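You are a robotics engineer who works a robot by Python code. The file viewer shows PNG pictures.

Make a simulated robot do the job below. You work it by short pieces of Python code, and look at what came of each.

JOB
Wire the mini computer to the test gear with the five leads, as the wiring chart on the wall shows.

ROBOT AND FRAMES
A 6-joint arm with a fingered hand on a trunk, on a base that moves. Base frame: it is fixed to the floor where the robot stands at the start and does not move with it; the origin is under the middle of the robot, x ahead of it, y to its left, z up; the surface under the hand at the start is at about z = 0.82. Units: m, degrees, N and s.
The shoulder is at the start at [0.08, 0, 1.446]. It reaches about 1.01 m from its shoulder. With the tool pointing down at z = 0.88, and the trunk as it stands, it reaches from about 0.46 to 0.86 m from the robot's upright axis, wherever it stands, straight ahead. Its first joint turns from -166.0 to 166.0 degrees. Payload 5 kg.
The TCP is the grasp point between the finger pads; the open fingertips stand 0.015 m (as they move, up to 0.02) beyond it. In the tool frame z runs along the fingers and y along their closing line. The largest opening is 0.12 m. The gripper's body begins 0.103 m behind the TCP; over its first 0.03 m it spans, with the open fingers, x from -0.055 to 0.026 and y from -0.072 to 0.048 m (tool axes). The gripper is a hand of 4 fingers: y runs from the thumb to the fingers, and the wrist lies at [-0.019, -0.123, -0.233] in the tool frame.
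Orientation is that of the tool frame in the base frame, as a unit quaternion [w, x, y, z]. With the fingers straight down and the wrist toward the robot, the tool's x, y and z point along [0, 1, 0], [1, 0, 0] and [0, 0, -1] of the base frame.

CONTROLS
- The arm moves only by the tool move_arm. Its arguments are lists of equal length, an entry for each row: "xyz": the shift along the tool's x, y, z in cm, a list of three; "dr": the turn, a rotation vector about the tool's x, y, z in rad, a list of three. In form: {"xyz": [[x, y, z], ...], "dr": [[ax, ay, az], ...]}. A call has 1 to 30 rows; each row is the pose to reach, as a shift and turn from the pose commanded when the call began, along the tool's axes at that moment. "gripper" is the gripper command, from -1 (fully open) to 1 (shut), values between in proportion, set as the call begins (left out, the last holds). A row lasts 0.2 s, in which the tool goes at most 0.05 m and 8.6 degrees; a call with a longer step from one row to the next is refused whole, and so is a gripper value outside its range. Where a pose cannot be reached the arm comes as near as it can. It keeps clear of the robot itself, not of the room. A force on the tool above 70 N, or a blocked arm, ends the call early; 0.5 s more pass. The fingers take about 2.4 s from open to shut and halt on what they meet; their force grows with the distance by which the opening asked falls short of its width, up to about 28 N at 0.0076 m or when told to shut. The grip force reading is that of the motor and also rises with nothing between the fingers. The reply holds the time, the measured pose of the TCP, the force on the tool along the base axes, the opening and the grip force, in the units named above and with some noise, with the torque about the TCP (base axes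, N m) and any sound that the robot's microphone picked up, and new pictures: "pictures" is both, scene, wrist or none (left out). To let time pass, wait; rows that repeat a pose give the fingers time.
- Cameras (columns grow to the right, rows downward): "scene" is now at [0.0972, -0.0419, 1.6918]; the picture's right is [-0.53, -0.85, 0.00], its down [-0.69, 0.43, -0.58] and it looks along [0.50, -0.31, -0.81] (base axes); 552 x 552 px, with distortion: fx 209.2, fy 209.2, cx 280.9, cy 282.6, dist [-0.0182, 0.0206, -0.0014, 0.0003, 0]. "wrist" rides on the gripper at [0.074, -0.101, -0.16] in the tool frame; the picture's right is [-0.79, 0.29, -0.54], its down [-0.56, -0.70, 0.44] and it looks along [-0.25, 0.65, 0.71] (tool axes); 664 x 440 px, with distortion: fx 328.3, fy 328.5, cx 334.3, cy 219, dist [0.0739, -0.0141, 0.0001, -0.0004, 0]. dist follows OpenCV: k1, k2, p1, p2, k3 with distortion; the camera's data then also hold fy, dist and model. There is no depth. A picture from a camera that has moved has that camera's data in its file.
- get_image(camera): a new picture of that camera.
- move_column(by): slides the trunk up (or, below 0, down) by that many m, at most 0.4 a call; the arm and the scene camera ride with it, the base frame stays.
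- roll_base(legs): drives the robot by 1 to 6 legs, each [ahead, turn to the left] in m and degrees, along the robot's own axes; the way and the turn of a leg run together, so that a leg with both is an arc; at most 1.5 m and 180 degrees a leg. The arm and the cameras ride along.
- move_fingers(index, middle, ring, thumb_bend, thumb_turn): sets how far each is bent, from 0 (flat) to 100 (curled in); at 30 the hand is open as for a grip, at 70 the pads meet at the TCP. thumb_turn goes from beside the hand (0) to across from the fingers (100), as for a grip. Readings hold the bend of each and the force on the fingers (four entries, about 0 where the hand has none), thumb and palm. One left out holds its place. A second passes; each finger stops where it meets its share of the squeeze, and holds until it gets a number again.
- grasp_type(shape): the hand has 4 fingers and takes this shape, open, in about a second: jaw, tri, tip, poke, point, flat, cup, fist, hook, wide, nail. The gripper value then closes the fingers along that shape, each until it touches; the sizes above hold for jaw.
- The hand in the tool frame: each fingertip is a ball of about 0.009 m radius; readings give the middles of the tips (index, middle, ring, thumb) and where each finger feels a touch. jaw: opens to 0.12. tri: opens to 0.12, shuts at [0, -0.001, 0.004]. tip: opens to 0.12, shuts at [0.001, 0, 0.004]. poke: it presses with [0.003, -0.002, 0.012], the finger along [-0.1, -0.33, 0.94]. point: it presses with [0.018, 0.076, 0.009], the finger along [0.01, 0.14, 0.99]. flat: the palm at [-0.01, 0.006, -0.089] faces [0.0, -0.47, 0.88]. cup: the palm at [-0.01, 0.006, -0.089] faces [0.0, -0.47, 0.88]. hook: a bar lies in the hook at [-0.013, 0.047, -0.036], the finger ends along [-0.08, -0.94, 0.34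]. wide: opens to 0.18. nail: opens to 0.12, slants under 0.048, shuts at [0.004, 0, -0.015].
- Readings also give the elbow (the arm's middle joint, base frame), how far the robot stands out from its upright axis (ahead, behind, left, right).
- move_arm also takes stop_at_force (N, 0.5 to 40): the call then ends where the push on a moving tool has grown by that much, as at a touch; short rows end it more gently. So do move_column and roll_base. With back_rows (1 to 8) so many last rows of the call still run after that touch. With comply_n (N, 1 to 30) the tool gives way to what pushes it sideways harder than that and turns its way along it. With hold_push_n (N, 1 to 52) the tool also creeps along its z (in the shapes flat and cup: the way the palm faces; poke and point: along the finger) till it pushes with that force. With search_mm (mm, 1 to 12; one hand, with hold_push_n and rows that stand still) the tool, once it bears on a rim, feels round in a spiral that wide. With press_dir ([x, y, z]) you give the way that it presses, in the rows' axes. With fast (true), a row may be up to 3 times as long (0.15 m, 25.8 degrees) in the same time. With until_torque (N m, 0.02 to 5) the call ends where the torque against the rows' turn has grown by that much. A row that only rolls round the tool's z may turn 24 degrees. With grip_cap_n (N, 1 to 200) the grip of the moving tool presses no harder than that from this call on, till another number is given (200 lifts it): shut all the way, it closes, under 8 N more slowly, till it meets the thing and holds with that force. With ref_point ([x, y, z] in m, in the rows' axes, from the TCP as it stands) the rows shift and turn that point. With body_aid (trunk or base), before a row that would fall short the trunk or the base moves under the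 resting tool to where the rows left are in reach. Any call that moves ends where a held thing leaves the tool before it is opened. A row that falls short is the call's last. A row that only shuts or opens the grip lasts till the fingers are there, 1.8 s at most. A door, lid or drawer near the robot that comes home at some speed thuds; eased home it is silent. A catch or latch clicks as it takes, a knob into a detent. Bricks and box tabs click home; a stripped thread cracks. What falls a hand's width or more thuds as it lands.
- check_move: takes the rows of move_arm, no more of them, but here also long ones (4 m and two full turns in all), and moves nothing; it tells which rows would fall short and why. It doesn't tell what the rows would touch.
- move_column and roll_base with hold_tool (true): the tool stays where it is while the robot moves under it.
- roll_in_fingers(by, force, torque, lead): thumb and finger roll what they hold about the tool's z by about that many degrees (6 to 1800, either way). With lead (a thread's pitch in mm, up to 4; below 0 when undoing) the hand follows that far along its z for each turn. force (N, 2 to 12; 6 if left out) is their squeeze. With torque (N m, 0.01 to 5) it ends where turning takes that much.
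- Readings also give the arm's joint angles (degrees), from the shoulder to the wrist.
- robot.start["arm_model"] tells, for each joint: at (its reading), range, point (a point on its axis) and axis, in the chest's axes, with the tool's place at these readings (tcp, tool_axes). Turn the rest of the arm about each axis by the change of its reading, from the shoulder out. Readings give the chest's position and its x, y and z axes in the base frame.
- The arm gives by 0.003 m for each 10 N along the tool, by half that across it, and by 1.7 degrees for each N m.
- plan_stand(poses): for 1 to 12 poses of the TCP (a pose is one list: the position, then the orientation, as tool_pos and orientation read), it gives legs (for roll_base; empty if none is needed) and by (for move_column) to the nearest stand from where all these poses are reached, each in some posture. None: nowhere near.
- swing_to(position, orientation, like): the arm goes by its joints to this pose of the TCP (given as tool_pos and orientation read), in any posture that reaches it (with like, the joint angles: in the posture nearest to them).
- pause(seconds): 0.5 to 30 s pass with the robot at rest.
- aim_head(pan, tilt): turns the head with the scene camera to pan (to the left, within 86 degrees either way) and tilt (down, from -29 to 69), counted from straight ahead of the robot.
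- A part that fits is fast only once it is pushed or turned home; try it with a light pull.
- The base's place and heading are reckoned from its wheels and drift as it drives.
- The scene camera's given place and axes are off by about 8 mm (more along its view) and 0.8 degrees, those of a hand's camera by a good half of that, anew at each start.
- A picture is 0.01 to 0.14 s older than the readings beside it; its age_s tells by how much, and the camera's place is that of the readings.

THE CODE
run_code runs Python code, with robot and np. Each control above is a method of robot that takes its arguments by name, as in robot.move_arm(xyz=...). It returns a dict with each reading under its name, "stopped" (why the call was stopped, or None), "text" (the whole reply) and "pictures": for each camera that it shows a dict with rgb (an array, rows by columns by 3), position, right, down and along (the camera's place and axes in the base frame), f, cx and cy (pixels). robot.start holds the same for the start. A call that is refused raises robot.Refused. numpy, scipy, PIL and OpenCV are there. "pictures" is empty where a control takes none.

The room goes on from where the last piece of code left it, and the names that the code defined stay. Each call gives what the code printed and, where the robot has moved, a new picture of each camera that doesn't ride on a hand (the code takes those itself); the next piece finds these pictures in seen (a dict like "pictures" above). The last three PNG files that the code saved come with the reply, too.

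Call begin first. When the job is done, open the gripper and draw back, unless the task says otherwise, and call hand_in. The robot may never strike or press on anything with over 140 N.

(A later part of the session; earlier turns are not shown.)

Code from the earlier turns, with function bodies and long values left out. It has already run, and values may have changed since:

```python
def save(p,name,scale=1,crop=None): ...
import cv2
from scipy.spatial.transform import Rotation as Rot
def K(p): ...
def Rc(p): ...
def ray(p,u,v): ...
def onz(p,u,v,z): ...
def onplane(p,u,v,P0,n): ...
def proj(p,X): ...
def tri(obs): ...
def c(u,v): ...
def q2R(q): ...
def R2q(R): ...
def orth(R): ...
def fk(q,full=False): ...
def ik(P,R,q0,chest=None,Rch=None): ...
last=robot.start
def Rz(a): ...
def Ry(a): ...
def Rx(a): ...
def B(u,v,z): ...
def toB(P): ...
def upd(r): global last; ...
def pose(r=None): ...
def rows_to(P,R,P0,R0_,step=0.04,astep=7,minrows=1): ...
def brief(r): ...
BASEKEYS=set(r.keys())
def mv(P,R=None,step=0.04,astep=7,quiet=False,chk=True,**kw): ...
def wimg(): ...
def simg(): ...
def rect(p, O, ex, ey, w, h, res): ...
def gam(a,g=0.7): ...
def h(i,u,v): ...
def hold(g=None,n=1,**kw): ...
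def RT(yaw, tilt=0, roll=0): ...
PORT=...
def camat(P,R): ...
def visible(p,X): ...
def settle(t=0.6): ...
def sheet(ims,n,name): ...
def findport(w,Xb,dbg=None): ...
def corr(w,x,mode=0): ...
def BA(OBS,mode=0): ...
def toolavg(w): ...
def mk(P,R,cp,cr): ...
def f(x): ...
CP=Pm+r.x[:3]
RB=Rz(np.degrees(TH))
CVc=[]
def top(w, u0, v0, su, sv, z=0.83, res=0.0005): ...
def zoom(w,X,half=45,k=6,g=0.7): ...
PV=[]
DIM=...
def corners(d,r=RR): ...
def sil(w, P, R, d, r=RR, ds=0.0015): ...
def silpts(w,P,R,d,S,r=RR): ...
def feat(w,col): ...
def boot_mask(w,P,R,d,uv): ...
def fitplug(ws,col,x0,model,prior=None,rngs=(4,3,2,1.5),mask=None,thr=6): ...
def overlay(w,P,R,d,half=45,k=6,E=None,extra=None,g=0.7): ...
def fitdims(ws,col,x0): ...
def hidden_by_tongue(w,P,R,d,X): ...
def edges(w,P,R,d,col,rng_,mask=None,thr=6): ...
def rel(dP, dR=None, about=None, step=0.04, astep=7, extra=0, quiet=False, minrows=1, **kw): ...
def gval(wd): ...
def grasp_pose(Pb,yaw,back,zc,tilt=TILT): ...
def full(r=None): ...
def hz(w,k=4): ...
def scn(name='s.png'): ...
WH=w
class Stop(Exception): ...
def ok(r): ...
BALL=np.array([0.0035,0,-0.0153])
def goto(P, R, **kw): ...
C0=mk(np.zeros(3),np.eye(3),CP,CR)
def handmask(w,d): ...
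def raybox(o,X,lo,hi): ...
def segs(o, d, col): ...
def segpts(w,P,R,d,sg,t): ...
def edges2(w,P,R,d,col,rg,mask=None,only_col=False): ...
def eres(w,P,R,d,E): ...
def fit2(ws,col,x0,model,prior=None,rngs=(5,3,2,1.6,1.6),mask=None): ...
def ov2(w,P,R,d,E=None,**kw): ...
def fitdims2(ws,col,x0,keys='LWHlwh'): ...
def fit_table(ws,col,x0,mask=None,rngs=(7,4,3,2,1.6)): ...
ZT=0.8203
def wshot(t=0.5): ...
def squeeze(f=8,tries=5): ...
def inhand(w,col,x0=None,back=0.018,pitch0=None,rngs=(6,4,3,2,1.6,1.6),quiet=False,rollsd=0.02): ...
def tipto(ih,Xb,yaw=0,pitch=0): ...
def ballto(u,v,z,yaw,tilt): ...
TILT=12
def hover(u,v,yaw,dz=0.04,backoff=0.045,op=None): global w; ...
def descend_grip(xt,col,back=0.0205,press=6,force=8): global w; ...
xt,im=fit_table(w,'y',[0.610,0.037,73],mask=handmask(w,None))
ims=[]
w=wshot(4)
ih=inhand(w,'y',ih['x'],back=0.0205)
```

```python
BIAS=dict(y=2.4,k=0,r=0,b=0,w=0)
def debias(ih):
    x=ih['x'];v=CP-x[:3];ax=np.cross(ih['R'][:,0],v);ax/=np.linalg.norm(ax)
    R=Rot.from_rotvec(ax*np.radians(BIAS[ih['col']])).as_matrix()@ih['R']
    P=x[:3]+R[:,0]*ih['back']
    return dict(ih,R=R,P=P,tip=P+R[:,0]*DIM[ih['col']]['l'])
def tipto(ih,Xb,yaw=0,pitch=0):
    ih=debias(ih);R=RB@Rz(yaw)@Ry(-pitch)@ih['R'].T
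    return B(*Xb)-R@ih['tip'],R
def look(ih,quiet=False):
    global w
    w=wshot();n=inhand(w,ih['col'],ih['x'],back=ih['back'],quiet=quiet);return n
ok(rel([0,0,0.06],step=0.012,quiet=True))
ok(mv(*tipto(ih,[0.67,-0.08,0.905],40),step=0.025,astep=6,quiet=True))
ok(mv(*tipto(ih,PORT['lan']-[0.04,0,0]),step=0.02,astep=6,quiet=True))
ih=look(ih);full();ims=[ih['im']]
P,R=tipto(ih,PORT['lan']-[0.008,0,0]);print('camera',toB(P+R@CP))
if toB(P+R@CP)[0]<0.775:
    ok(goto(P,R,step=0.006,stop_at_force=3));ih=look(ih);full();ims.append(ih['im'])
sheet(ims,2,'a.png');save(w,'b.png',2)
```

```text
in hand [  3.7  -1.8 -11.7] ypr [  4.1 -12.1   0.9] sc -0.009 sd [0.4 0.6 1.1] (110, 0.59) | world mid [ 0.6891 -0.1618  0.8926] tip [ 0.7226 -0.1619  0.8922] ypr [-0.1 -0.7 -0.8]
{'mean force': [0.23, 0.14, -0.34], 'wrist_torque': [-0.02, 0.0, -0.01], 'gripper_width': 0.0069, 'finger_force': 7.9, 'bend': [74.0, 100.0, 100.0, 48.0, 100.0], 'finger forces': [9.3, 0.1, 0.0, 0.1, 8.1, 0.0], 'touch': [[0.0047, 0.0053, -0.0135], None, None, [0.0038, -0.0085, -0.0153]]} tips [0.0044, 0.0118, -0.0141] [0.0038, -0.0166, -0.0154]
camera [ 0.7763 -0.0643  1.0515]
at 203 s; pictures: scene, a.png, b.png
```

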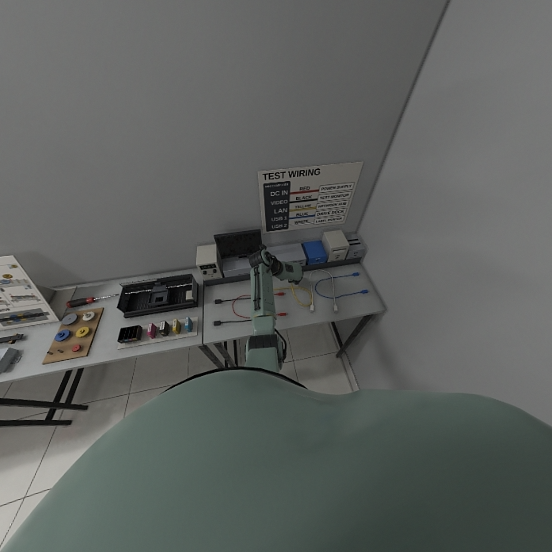

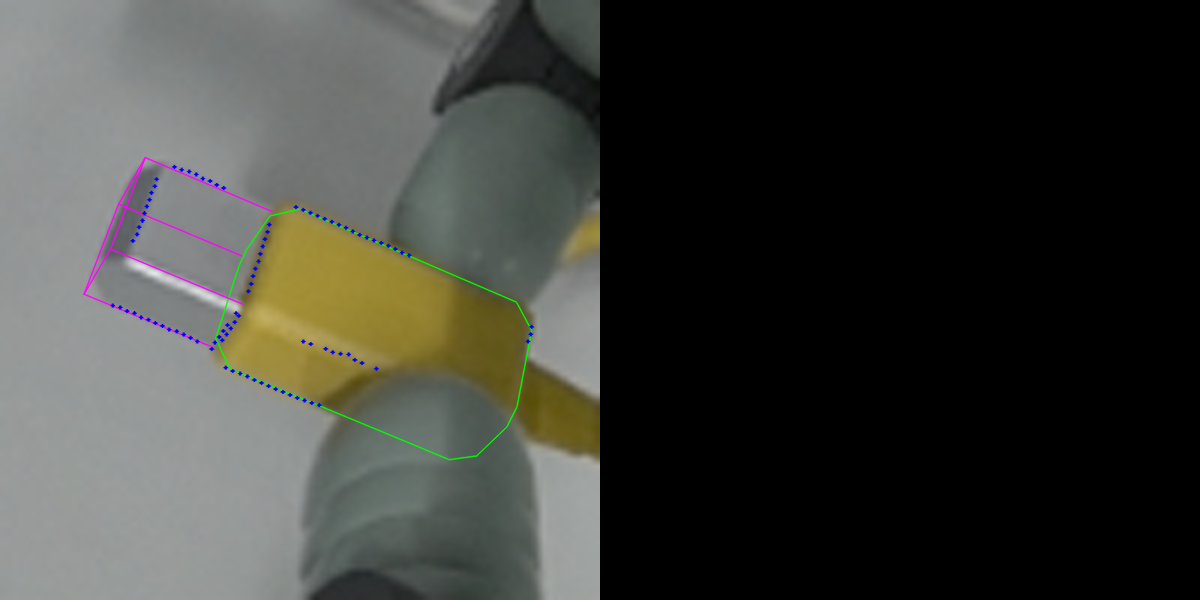

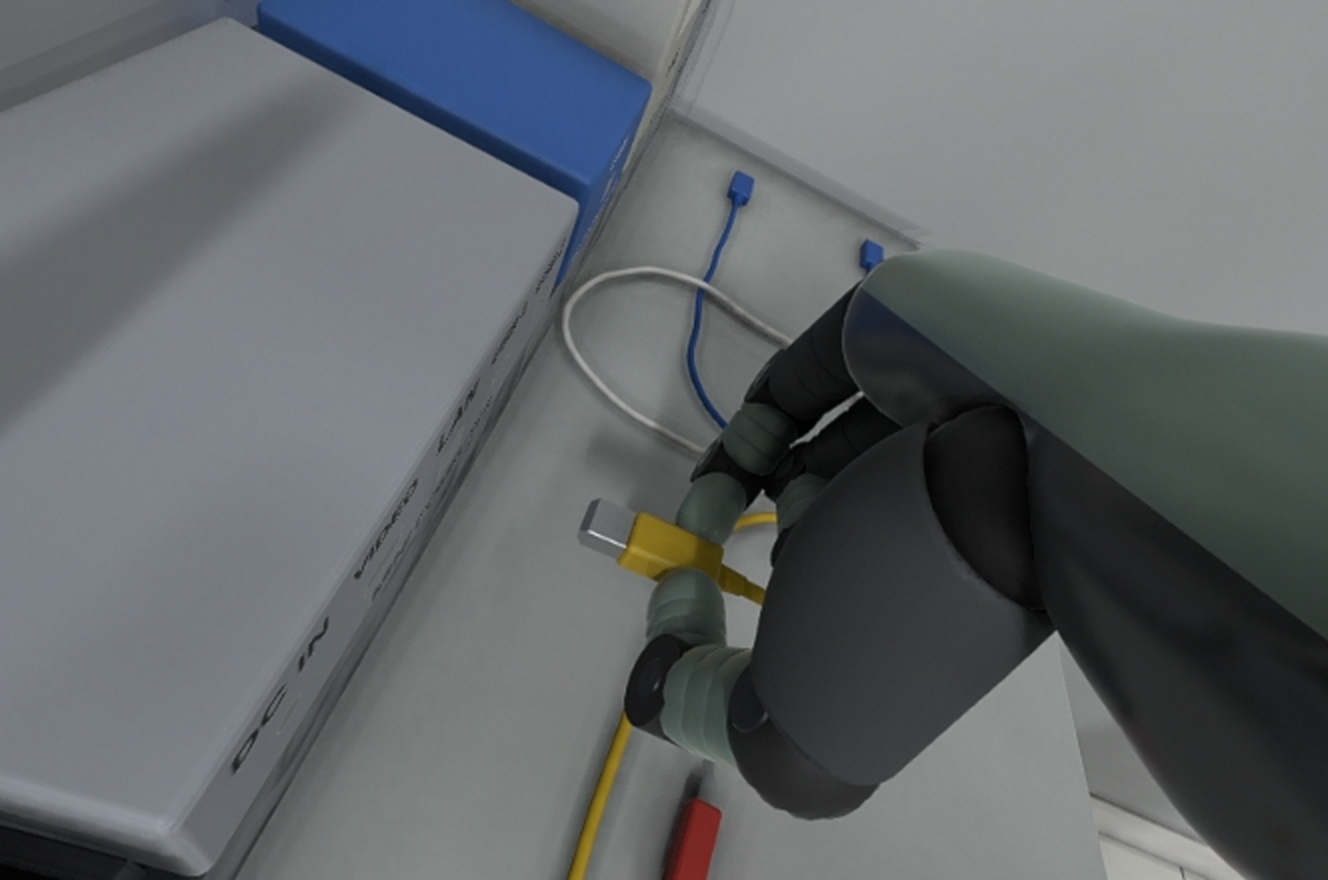

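```python
def wtip(ih):
    d=debias(ih);return toB(w['P']+w['R']@d['tip'])
P,R=tipto(ih,PORT['lan']-[0.004,0,0],pitch=1)
ok(goto(P,R,step=0.006,stop_at_force=3));ih=look(ih);print('tip err',(wtip(ih)-PORT['lan'])*1000);ims=[ih['im']]
e=PORT['lan']-[0.004,0,0]-wtip(ih)
if np.abs(e[1:]).max()>0.0007:
    ok(rel(B(0,e[1],e[2]),quiet=True));w=wshot();print('tip err',(wtip(ih)-PORT['lan'])*1000)
def feed(d,f=4,step=0.001):
    global w
    r=rel(B(d,0,0),step=step,stop_at_force=f,quiet=True);w=wshot()
    ex=[l for l in r['text'].split('\n') if l.split(':')[0] not in BASEKEYS and not l.startswith(('touch','joints allow'))]
    ex+=[l for l in last['text'].split('\n') if l.split(':')[0] not in BASEKEYS and not l.startswith(('touch','joints allow'))]
    print('feed',d,'F',toB(last['mean force']).round(1),'ff',last['finger forces'],'P',toB(w['P']),ex);return r
for i in range(3):
    r=feed(0.004,3.5);print('tip',(wtip(ih)-PORT['lan'])*1000);ims.append(cv2.resize(hz(w),(600,600)))
    if r['stopped']: break
sheet(ims,2,'a.png')
```

```text
t 205.3 B [ 0.7235 -0.1661  0.8821] F [-0.5  0.8 -1. ] w 0.0069 ff 8.1 q [27.6, 33.7, 0.0, 58.8, -38.0, -82.7, 94.9] 
   >> touch: [[0.0049, 0.0047, -0.0131], -, -, [0.0046, -0.0088, -0.0162]]
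   >> joints allow a turn about the tool's z of: [30.0, -170.0]
in hand [  3.8  -1.8 -11.5] ypr [  4.8 -10.9   0.6] sc -0.01 sd [0.4 0.6 1. ] (111, 0.63) | world mid [ 0.7248 -0.1642  0.8942] tip [ 0.7584 -0.1648  0.8945] ypr [-0.9  0.4 -0.2]
tip err [-4.2304 -0.1251  0.6585]
feed 0.004 F [-0.  0.  0.] ff [9.3, 0.1, 0.0, 0.0, 8.1, 0.0] P [ 0.7271 -0.1657  0.8818] []
tip [-0.4378  0.2496  0.2541]
feed 0.004 F [-1.7  0.2  0. ] ff [9.0, 0.1, 0.0, 0.0, 8.2, 0.0] P [ 0.7303 -0.166   0.8824] []
tip [ 2.7943 -0.0853  0.8278]
feed 0.004 F [-2.7  0.6 -0.6] ff [17.3, 0.1, 0.0, 0.1, 16.6, 0.0] P [ 0.7341 -0.1654  0.8822] []
tip [6.5611 0.5955 0.6911]
at 211 s; pictures: scene, a.png
```

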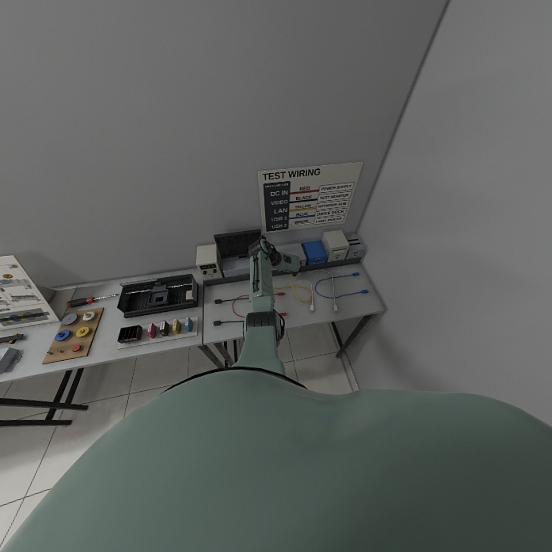

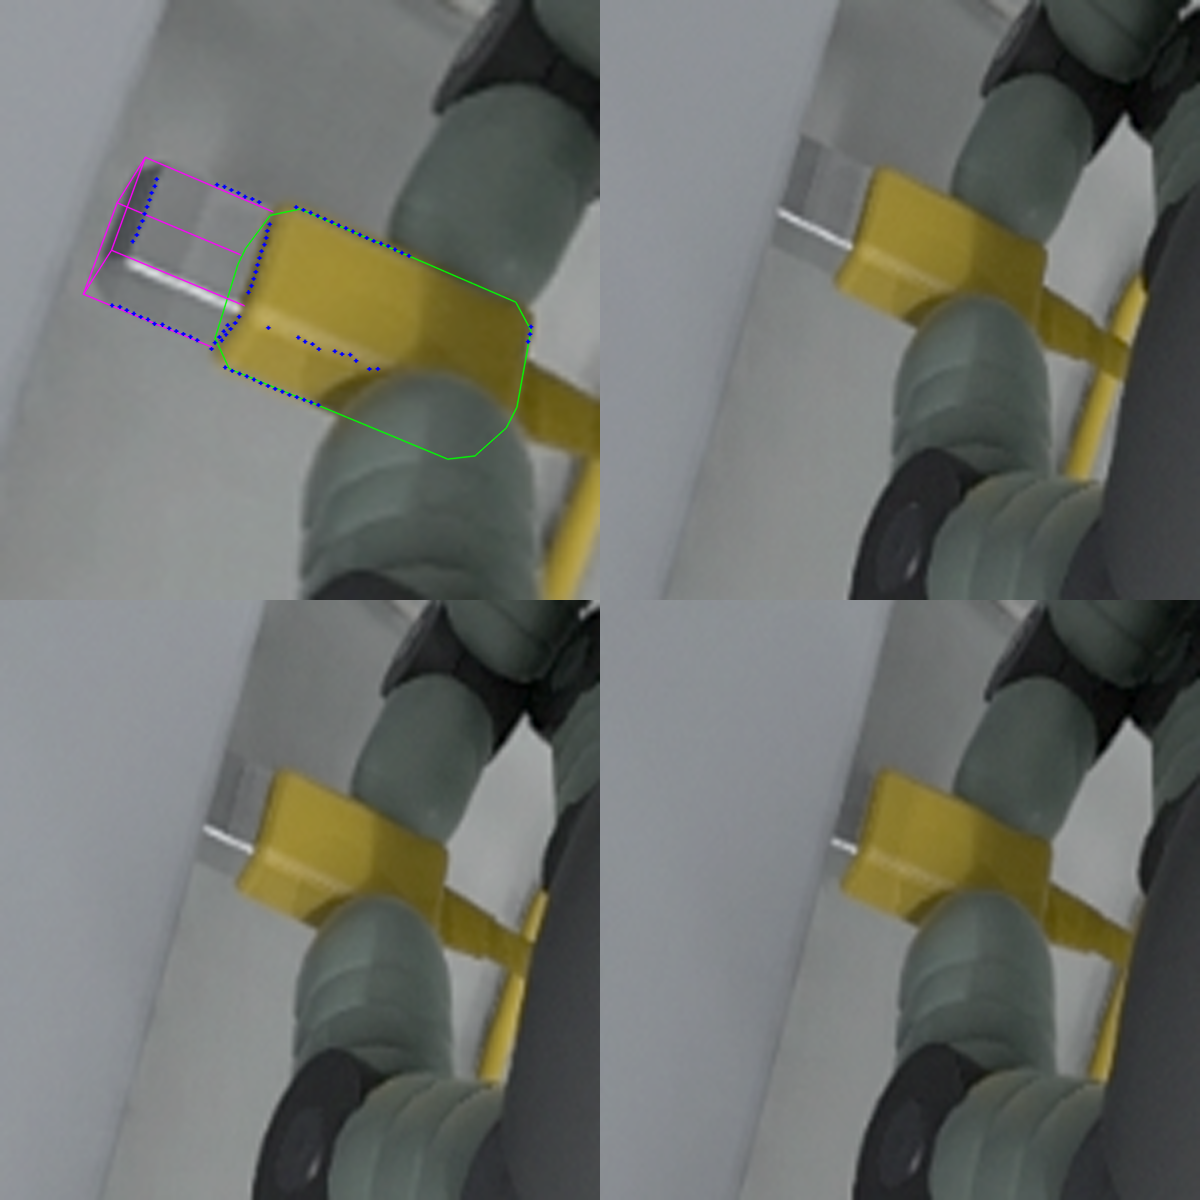

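```python
ims=[]
hold(1.0,1,grip_cap_n=13)
for i in range(3):
    r=feed(0.003,5);print('tip',(wtip(ih)-PORT['lan'])*1000,last['fingertips'][0],last['fingertips'][3]);ims.append(hz(w))
    if r['stopped'] or toB(last['mean force'])[0]<-8: break
sheet(ims,2,'a.png')
```

```text
feed 0.003 F [-4.8 -0.5 -0.2] ff [12.8, 0.0, 0.0, 0.0, 11.8, 0.1] P [ 0.7354 -0.1653  0.8819] []
tip [7.8939 0.5605 0.3663] [0.0058, 0.0105, -0.0144] [0.0037, -0.0159, -0.0173]
feed 0.003 F [-9.3  0.4  0.5] ff [12.9, 0.1, 0.0, 0.1, 12.5, 0.1] P [ 0.7375 -0.1664  0.8811] []
tip [ 9.9922 -0.5311 -0.37  ] [0.0058, 0.0105, -0.0144] [0.003, -0.015, -0.0169]
at 215 s; pictures: scene, a.png
```

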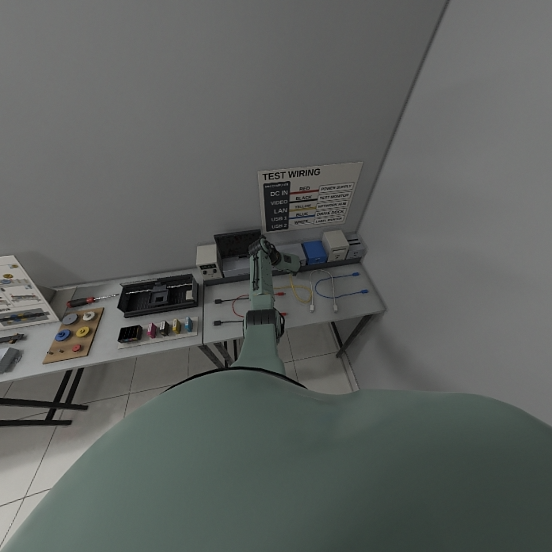

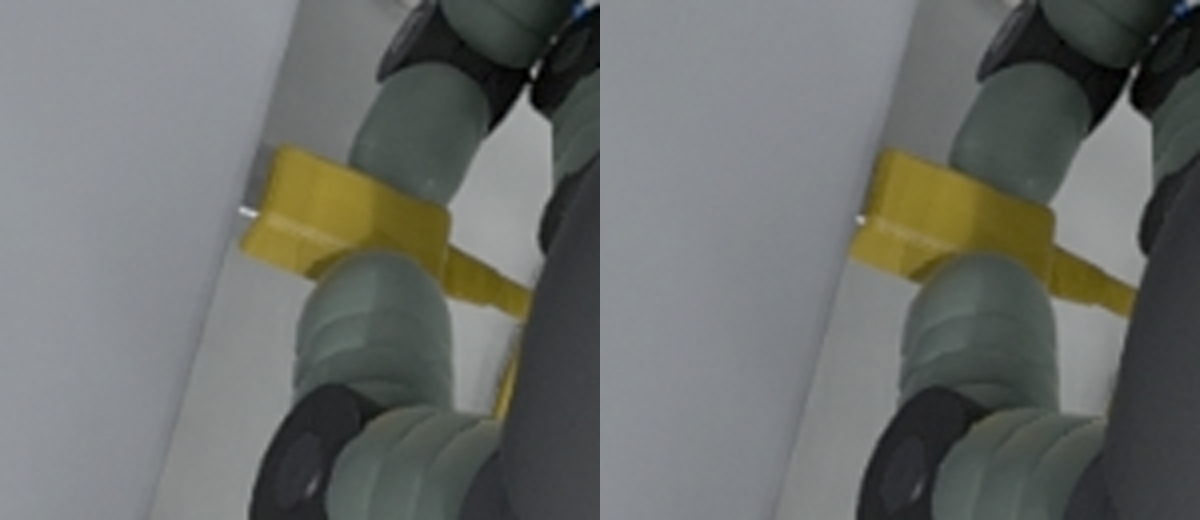

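```python
print(toB(last['wrist_torque']),last['touch'])
def depth(ih):
    global w
    c_=dict(C0,rgb=w['rgb']);d=DIM[ih['col']]
    n=inhand(w,ih['col'],ih['x'],back=ih['back'],quiet=True,rngs=(4,3,2.6))
    return n
ims=[]
if abs(toB(last['wrist_torque'])[1])<0.4:
    hold(1.0,2,grip_cap_n=18)
    for i in range(3):
        r=feed(0.002,5);print('tip',(wtip(ih)-PORT['lan'])*1000,last['fingertips'][0],last['fingertips'][3],toB(last['wrist_torque']));ims.append(hz(w))
        if toB(last['mean force'])[0]<-15: break
    sheet(ims,2,'a.png')
```

```text
[ 0.0048 -0.1486  0.02  ] [[0.0048, 0.0052, -0.0135], None, None, [0.0042, -0.009, -0.0157]]
feed 0.002 F [-10.1  -1.   -0.4] ff [16.5, 0.1, 0.0, 0.0, 14.8, 0.0] P [ 0.7386 -0.1665  0.8813] []
tip [11.0633 -0.679  -0.2011] [0.0069, 0.0105, -0.0142] [0.003, -0.015, -0.0169] [ 0.051  -0.1841  0.01  ]
feed 0.002 F [-8.5 -0.2 -0.7] ff [17.1, 0.1, 0.0, 0.0, 15.9, 0.0] P [ 0.7418 -0.1651  0.8821] ['heard: snap']
tip [14.2446  0.8591  0.5689] [0.0074, 0.0111, -0.0146] [0.0037, -0.0161, -0.0171] [-0.0082 -0.1429  0.03  ]
feed 0.002 F [-12.2   1.1  -0.2] ff [16.5, 0.1, 0.0, 0.0, 16.4, 0.1] P [ 0.7427 -0.1666  0.8813] []
tip [15.2364 -0.738  -0.2779] [0.0074, 0.0111, -0.0146] [0.0037, -0.0161, -0.0171] [ 0.0141 -0.1449  0.05  ]
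at 219 s; pictures: scene, a.png
```

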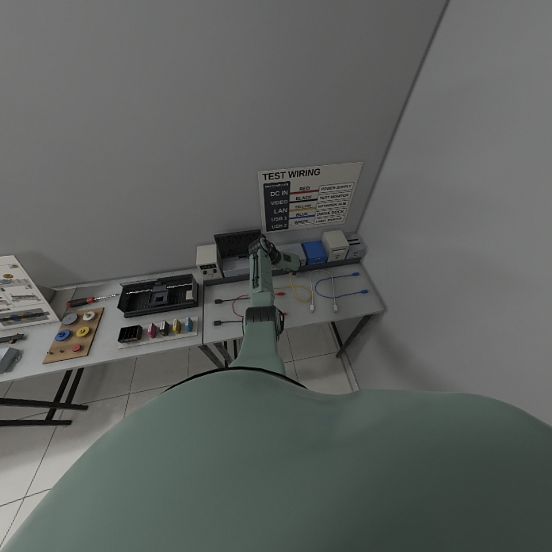

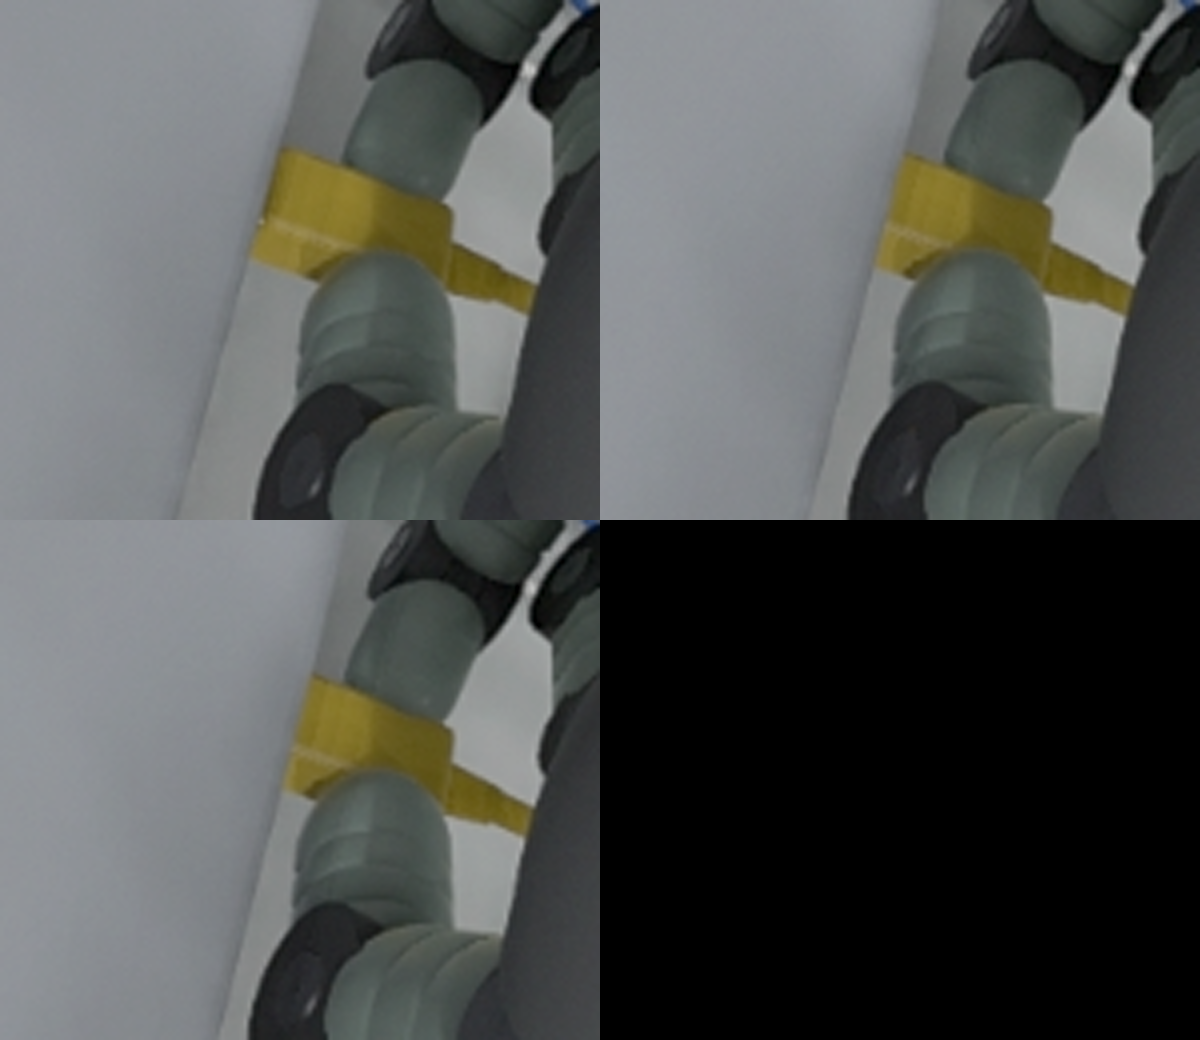

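```python
feed(-0.003,20);feed(-0.001,20)
def release(col,op=None):
    ok(hold(gval(DIM[col]['W']+0.008 if op is None else op),4));full()
release('y')
ok(rel(B(-0.02,0,0.025),step=0.01,stop_at_force=4,quiet=True))
def inspect(v,name='a.png',u=0.66,span=0.24):
    global w
    ok(mv(*ballto(u,v-0.03,0.935,35,15),quiet=True));w=wshot();save(w,name,2)
inspect(-0.164)
def fit_port(ws,col,port):
    d=DIM[col];X=PORT[port]
    def model(x,i): return B(*(X+x[:3])),RB@Rot.from_euler('ZYX',[x[3],-x[4],x[5]]).as_matrix(),dict(d,l=0.0032,c=0.001)
    x,cov,q,E=fit2(ws,col,np.zeros(6),model,lambda x:np.r_[x[1:3]/0.0007,x[3:]/0.03],rngs=(6,4,3,2.6))
    print(port,'gap mm',(-x[0]*1000).round(1),(x[1:3]*1000).round(1),np.degrees(x[3:]).round(1),q)
    return ov2(ws[0],*model(x,0),E=E[0],half=50,k=6)
sheet([fit_port([w],'y','lan')],1,'b.png')
```

```text
feed -0.003 F [-6.5  1.2 -0.9] ff [16.8, 0.1, 0.1, 0.1, 16.3, 0.1] P [ 0.7422 -0.1661  0.8813] []
feed -0.001 F [-4.2  1.  -1.4] ff [16.7, 0.1, 0.0, 0.0, 16.1, 0.1] P [ 0.7411 -0.1663  0.8812] []
{'mean force': [-0.45, 0.53, 0.1], 'wrist_torque': [0.0, -0.02, 0.02], 'gripper_width': 0.0221, 'finger_force': 0.0, 'bend': [72.0, 93.0, 95.0, 48.0, 100.0], 'finger forces': [0.0, 0.0, 0.0, 0.0, 0.0, 0.0]} tips [0.0048, 0.0194, -0.0143] [0.0023, -0.0211, -0.0168]
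lan gap mm -1.0 [0.8 1.5] [-0.7 -1.2  1.4] (86, 0.68)
at 228 s; pictures: scene, a.png, b.png
```

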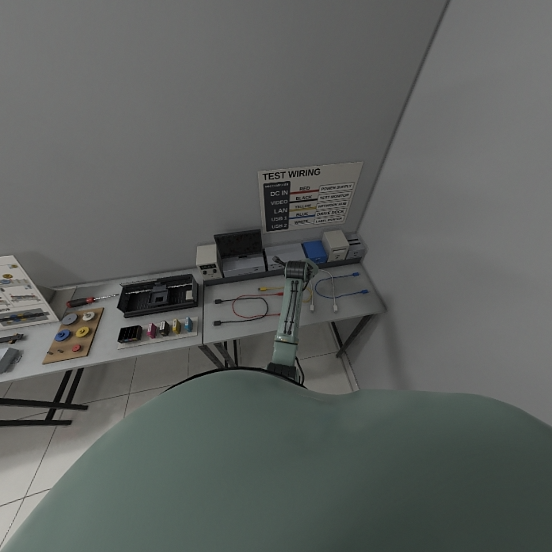

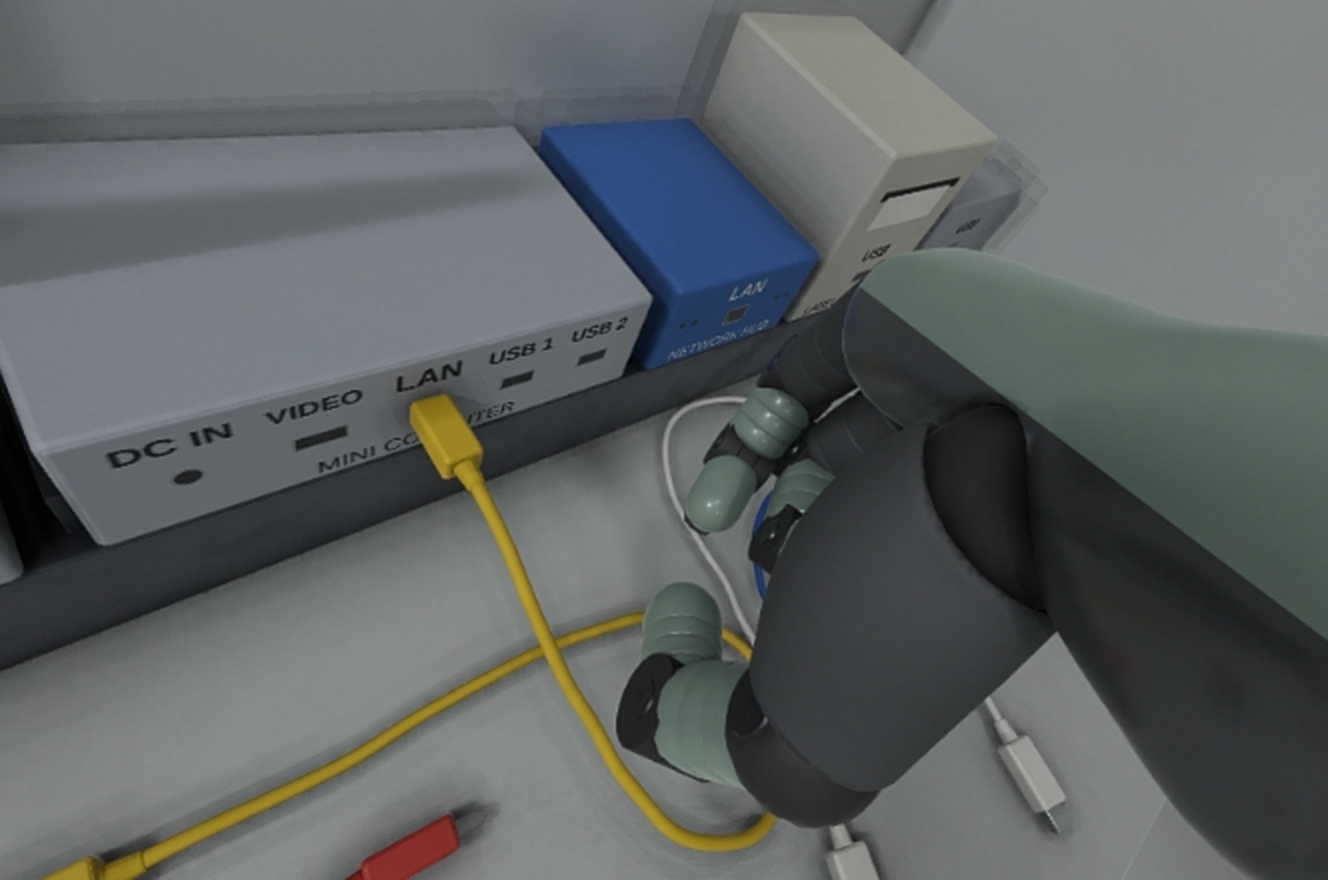

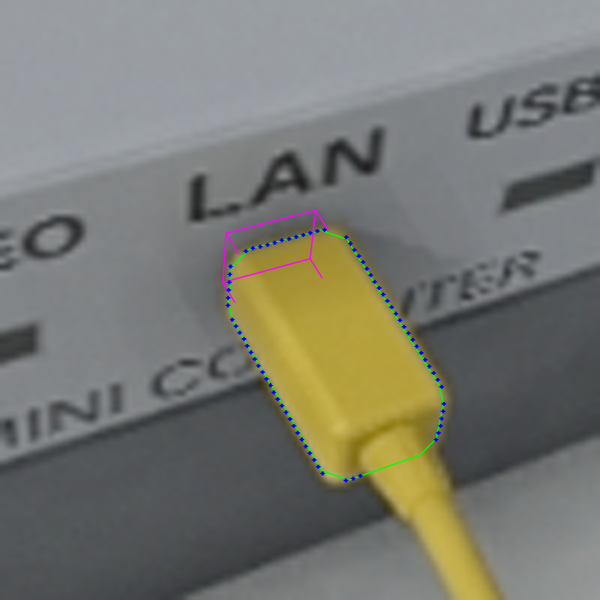

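```python
def portfix(w,ks):
    out={}
    for k in ks:
        if not visible(w,B(*PORT[k])): continue
        uv=findport(w,PORT[k])
        if uv is None: continue
        out[k]=(toB(onplane(w,*uv,B(*PORT[k]),B(1,0,0)))-PORT[k])*1000
    return {k:v[1:].round(1) for k,v in out.items()}
print(portfix(w,['dcin','vid','usb1','usb2','hub']))
print(portfix(WH,['usb2','hub','prn','dock']))
for v in CVc[7:10]: print(portfix(v,['usb1','usb2','hub','prn','dock']))
for v in [CVc[0],PV[2],PV[3]]: print(portfix(v,['psu','mvid']))
ok(mv(*ballto(0.64,-0.03,0.90,70,12),quiet=True));w=wshot();save(w,'a.png',2);s=scn()
```

```text
{'dcin': array([-0. ,  3.1]), 'vid': array([0.5, 3. ]), 'usb1': array([1.5, 3. ]), 'usb2': array([2.1, 3. ]), 'hub': array([0.5, 1.7])}
{'usb2': array([0.3, 0.4]), 'hub': array([-0. ,  0.5]), 'prn': array([1.4, 0.5]), 'dock': array([0.7, 0.6])}
{'usb1': array([-0.6,  0.8]), 'usb2': array([-0.4,  0.8]), 'hub': array([-1.8,  1.3]), 'prn': array([-0. ,  1.1])}
{'usb1': array([0.2, 0.7]), 'usb2': array([0.3, 0.7])}
{'usb1': array([0.3, 0.1]), 'usb2': array([0.3, 0.2]), 'hub': array([-0.3,  0.5]), 'prn': array([1. , 0.5]), 'dock': array([-0.4,  0.8])}
{'psu': array([ 0.4, -0.4]), 'mvid': array([ 0.3, -0.3])}
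{'psu': array([-0.7, -1.1])}
{'psu': array([-0.9, -1.9]), 'mvid': array([-1.7, -1.2])}
at 230 s; pictures: scene, a.png, s.png
```

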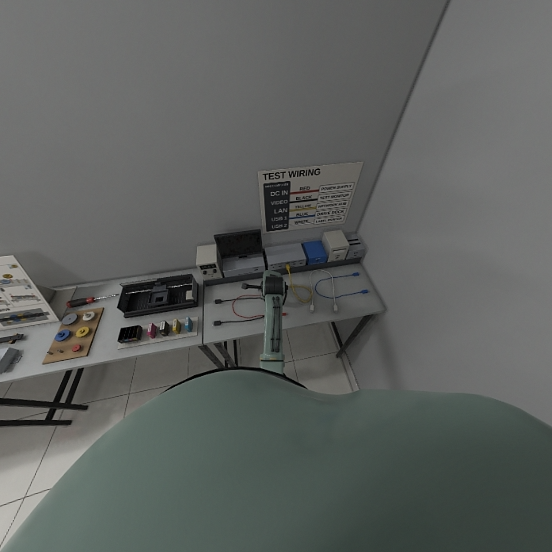

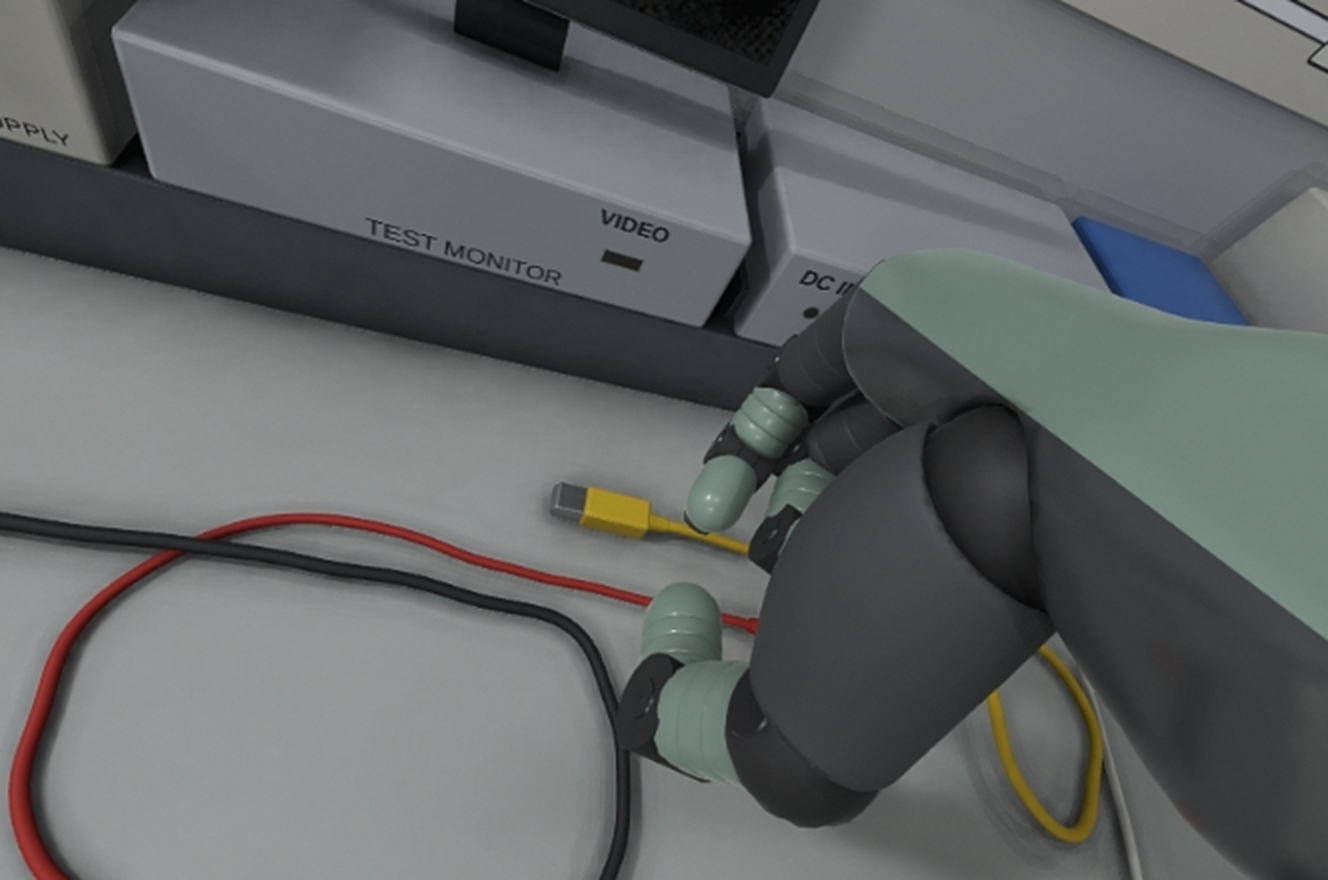

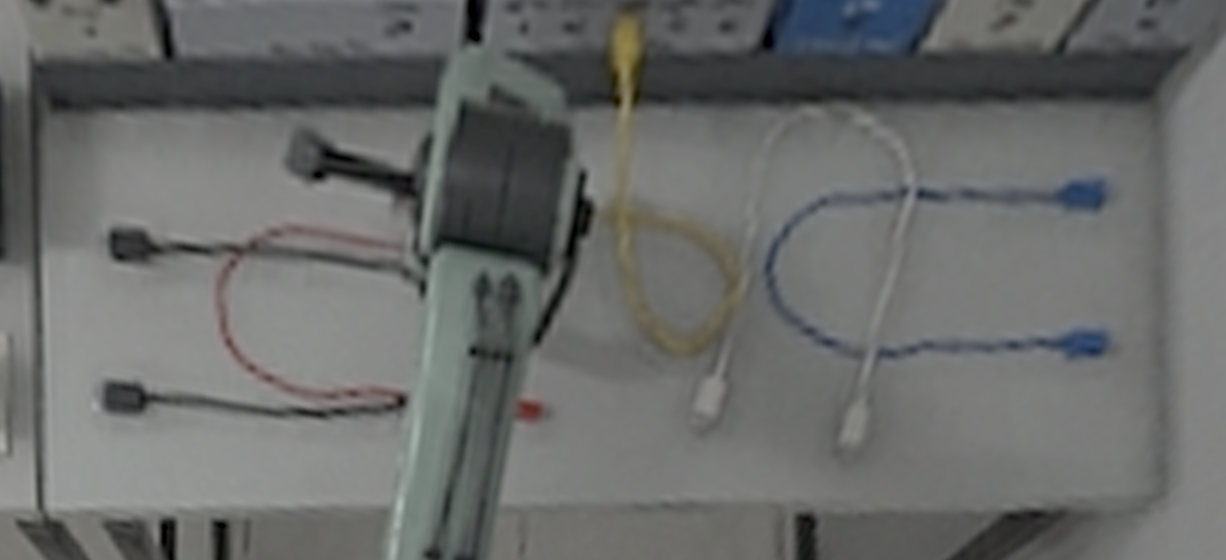

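```python
print(portfix(w,['mvid','dcin','psu']))
X=toB(onz(w,582/2,503/2,0.828));print(X)
xt,im=fit_table(w,'y',[X[0],X[1],88],mask=handmask(w,None));sheet([im],1,'a.png')
```

```text
{'mvid': array([-0.4, -0.3])}
[ 0.6916 -0.0149  0.828 ]
table fit y [ 0.692  -0.0154] 84.6 pitch -0.0 (136, 0.66)
at 230 s; pictures: a.png
```

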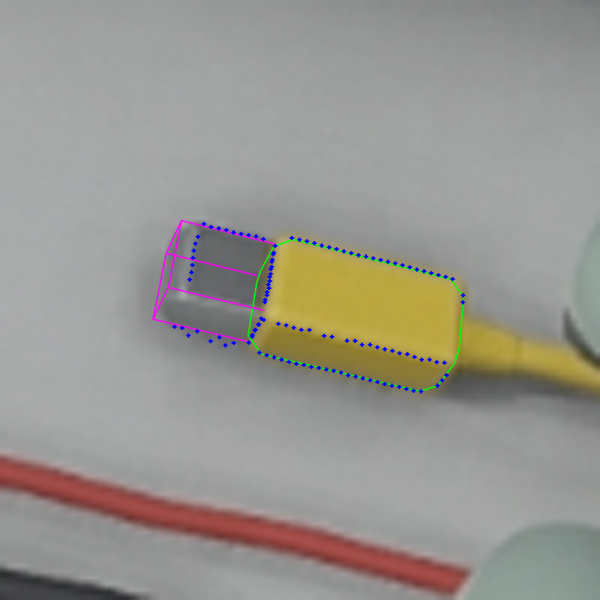

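```python
CAP=[8]
def setforce(f=8):
    r=last
    for i in range(3):
        ff=(r['finger_force']+r['finger forces'][0]+r['finger forces'][4])/3
        if abs(ff-f)<1.8: break
        CAP[0]=float(np.clip(CAP[0]*f/max(ff,1),f,f/0.44))
        r=ok(hold(1.0,5,grip_cap_n=CAP[0]))
    print('cap',round(CAP[0],1),'force',r['finger_force'])
def pick(xt,col,back=0.0205,press=6,force=8):
    global w,ih,ims
    CAP[0]=force
    descend_grip(xt,col,back,press,force)
    ih=inhand(w,col,back=back);ims=[ih['im']];print('   on bench: debiased tip z',wtip(ih)[2].round(4),'should be',round(ZT+DIM[col]['H']/2,4))
    ok(rel([0,0,0.012],step=0.004,quiet=True));settle();setforce(force)
    ih=look(ih);full();ims.append(ih['im'])
hover(xt[0],xt[1],xt[2],op=0.023)
xt,im=fit_table(w,'y',xt,mask=handmask(w,None))
pick(xt,'y');sheet([im]+ims,2,'a.png')
```

```text
table fit y [ 0.6918 -0.0153] 85.0 pitch 0.1 (131, 0.68)
{'mean force': [0.34, 0.18, 1.85], 'wrist_torque': [0.03, 0.08, -0.03], 'gripper_width': 0.0227, 'finger_force': 0.1, 'bend': [72.0, 93.0, 95.0, 48.0, 100.0], 'finger forces': [0.0, 0.0, 0.0, 0.1, 1.5, 0.1], 'touch': [None, None, None, [-0.0022, -0.0134, -0.006]]} tips [0.0039, 0.0206, -0.0155] [0.0032, -0.0212, -0.0167]
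ball at [ 0.6892 -0.0342  0.8292]
{'mean force': [-1.08, 0.3, 5.93], 'wrist_torque': [0.0, 0.02, -0.02], 'gripper_width': 0.0094, 'finger_force': 7.8, 'bend': [74.0, 100.0, 100.0, 48.0, 100.0], 'finger forces': [8.0, 0.0, 0.1, 0.1, 9.4, 0.0], 'touch': [[0.0036, 0.0046, -0.0116], None, None, [0.0023, -0.0089, -0.0144]]} tips [0.0054, 0.0109, -0.0142] [0.0027, -0.0166, -0.0171]
ball at [ 0.69   -0.0341  0.8289]
in hand [  0.8  -2.2 -11.7] ypr [  4.1 -11.8   1.1] sc -0.019 sd [0.3 0.5 1.1] (115, 0.55) | world mid [ 0.6877 -0.0358  0.8248] tip [ 0.6881 -0.0023  0.825 ] ypr [89.2  0.3  0.9]
   on bench: debiased tip z 0.8262 should be 0.8261
cap 16.4 force 7.1
in hand [  1.   -2.2 -10.6] ypr [  5.3 -11.5   1.6] sc -0.017 sd [0.3 0.6 1.2] (125, 0.7) | world mid [ 0.6878 -0.0354  0.8325] tip [ 0.6875 -0.0019  0.8328] ypr [90.4  0.6  1.4]
{'mean force': [0.02, 0.04, -0.14], 'wrist_torque': [-0.01, 0.0, 0.03], 'gripper_width': 0.0063, 'finger_force': 7.4, 'bend': [74.0, 100.0, 100.0, 48.0, 100.0], 'finger forces': [7.8, 0.1, 0.0, 0.1, 7.6, 0.1], 'touch': [[0.0037, 0.005, -0.0133], None, None, [0.0023, -0.0098, -0.0159]]} tips [0.0049, 0.0107, -0.0144] [0.0021, -0.0158, -0.016]
at 244 s; pictures: scene, a.png
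```

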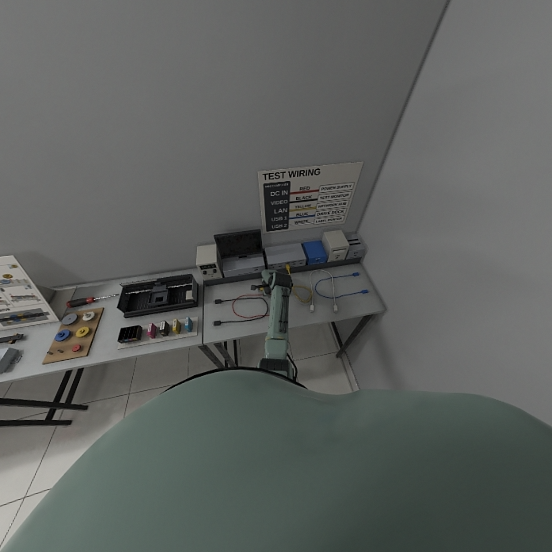

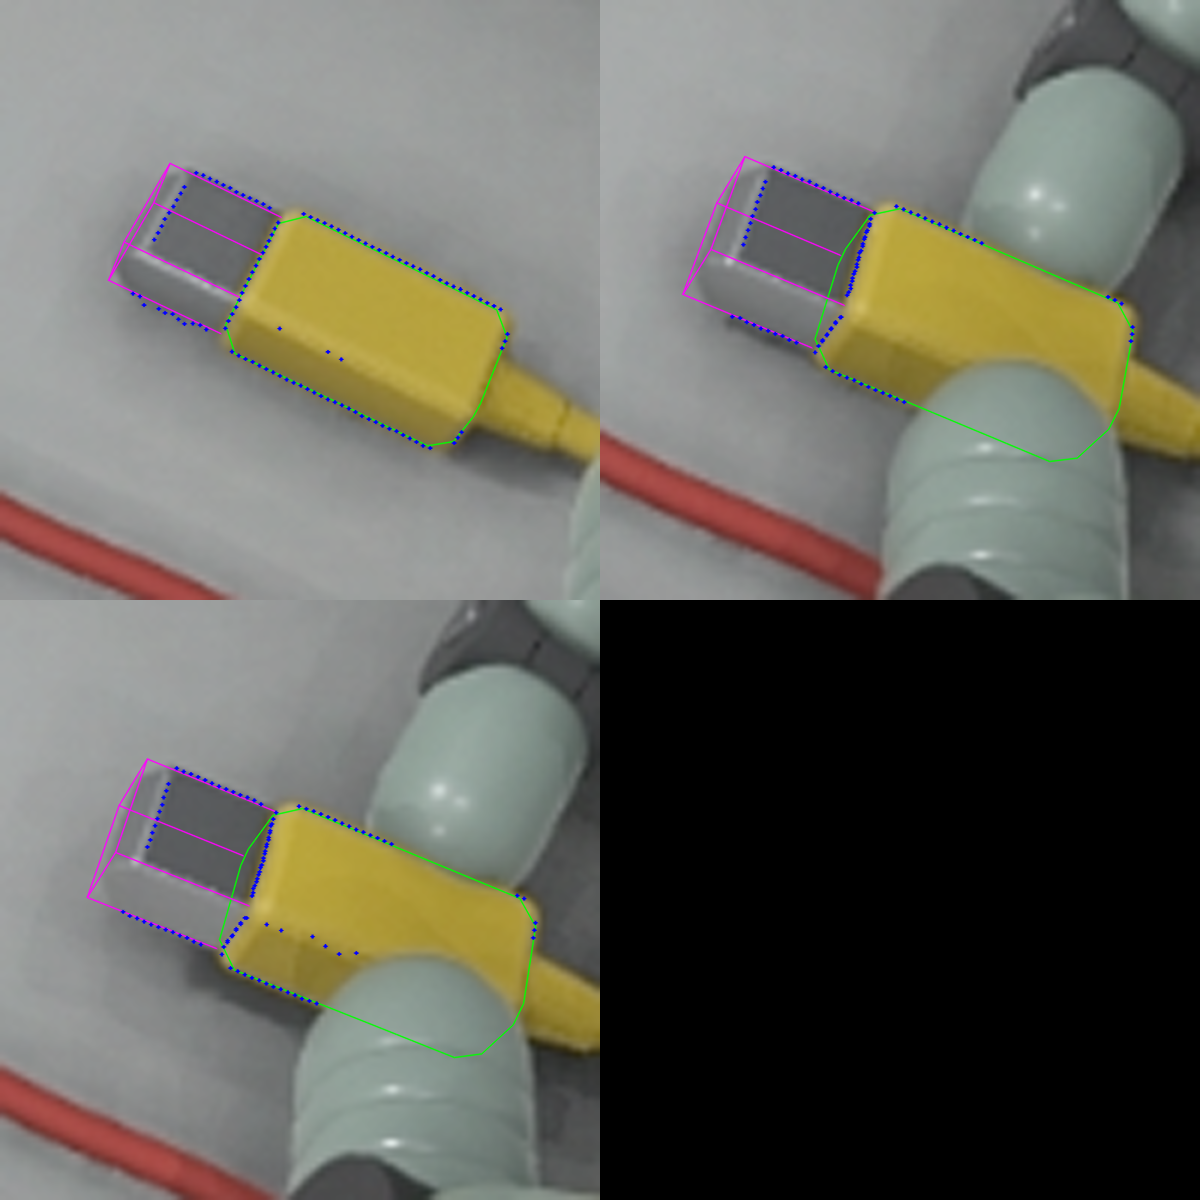

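```python
def putdown(op=0.024,up=0.025):
    r=rel([0,0,-0.02],step=0.002,stop_at_force=2,quiet=True)
    hold(gval(op),3);ok(rel([0,0,up],step=0.008,quiet=True))
def descend_grip(xt,col,back=0.0205,press=7,force=8,roll=0):
    global w
    P,R=grasp_pose(xt[:2],xt[2],back,ZT+0.016,tilt=TILT)
    if roll:
        C=P+R@BALL;R=RT(xt[2],TILT,roll);P=C-R@BALL
    ok(goto(P+[0,0,0.016],R,step=0.015,quiet=True));ok(rel([0,0,-0.016],step=0.005,stop_at_force=3,quiet=True))
    r=rel([0,0,-0.012],step=0.001,stop_at_force=3,quiet=True)
    hold(None,6,hold_push_n=press,press_dir=(pose()[1].T@[0,0,-1]).tolist())
    w=wshot();full();print('ball at',toB(w['P']+w['R']@BALL))
    r=hold(1.0,6,grip_cap_n=force);w=wshot();full();print('ball at',toB(w['P']+w['R']@BALL))
def pick(xt,col,back=0.0205,press=7,force=8,roll=0):
    global w,ih,ims
    CAP[0]=force
    descend_grip(xt,col,back,press,force,roll)
    ih=inhand(w,col,back=back);ims=[ih['im']];print('   on bench: debiased tip z',wtip(ih)[2].round(4),'should be',round(ZT+DIM[col]['H']/2,4))
    ok(rel([0,0,0.012],step=0.004,quiet=True));settle();setforce(force)
    ih=look(ih);full();ims.append(ih['im'])
putdown(0.023)
hover(0.688,-0.015,88,op=0.023)
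xt,im=fit_table(w,'y',[0.688,-0.015,89],mask=handmask(w,None))
pick(xt,'y',back=0.0215,press=8);sheet([im]+ims,2,'a.png')
```

```text
table fit y [ 0.6893 -0.0153] 86.7 pitch -0.1 (125, 0.56)
{'mean force': [-1.83, -0.66, 7.85], 'wrist_torque': [0.01, 0.04, 0.02], 'gripper_width': 0.0232, 'finger_force': 0.0, 'bend': [72.0, 93.0, 95.0, 48.0, 100.0], 'finger forces': [2.4, 0.1, 0.0, 0.0, 3.9, 0.1], 'touch': [[-0.0015, 0.0166, -0.007], None, None, [-0.0021, -0.0138, -0.007]]} tips [0.0038, 0.0202, -0.0151] [0.0035, -0.0222, -0.0175]
ball at [ 0.687  -0.0368  0.8293]
{'mean force': [-1.08, 0.01, 6.46], 'wrist_torque': [0.01, 0.0, -0.03], 'gripper_width': 0.0092, 'finger_force': 8.9, 'bend': [75.0, 100.0, 100.0, 48.0, 100.0], 'finger forces': [9.3, 0.0, 0.0, 0.0, 9.0, 0.0], 'touch': [[0.0021, 0.0058, -0.0109], None, None, [0.0021, -0.0094, -0.0146]]} tips [0.0052, 0.0111, -0.0153] [0.0031, -0.0176, -0.0168]
ball at [ 0.6872 -0.0357  0.8288]
in hand [  1.4  -2.2 -11.8] ypr [  3.  -11.4   0.3] sc -0.018 sd [0.3 0.5 1. ] (127, 0.9) | world mid [ 0.6849 -0.0369  0.825 ] tip [ 0.6852 -0.0023  0.8254] ypr [89.6  0.7  0.3]
   on bench: debiased tip z 0.8266 should be 0.8261
cap 16.1 force 7.0
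in hand [  1.   -2.3 -10.6] ypr [  4.4 -11.9   1.4] sc -0.018 sd [0.3 0.6 1.2] (129, 0.86) | world mid [ 0.6848 -0.0382  0.832 ] tip [ 0.6842 -0.0037  0.8322] ypr [91.1  0.3  1.6]
{'mean force': [0.14, -0.1, -0.26], 'wrist_torque': [-0.02, 0.0, 0.0], 'gripper_width': 0.0063, 'finger_force': 7.3, 'bend': [74.0, 100.0, 100.0, 48.0, 100.0], 'finger forces': [7.7, 0.1, 0.0, 0.0, 7.7, 0.1], 'touch': [[0.0041, 0.0047, -0.0132], None, None, [0.0033, -0.0092, -0.0154]]} tips [0.0044, 0.0116, -0.014] [0.0038, -0.0172, -0.0174]
at 261 s; pictures: scene, a.png
```

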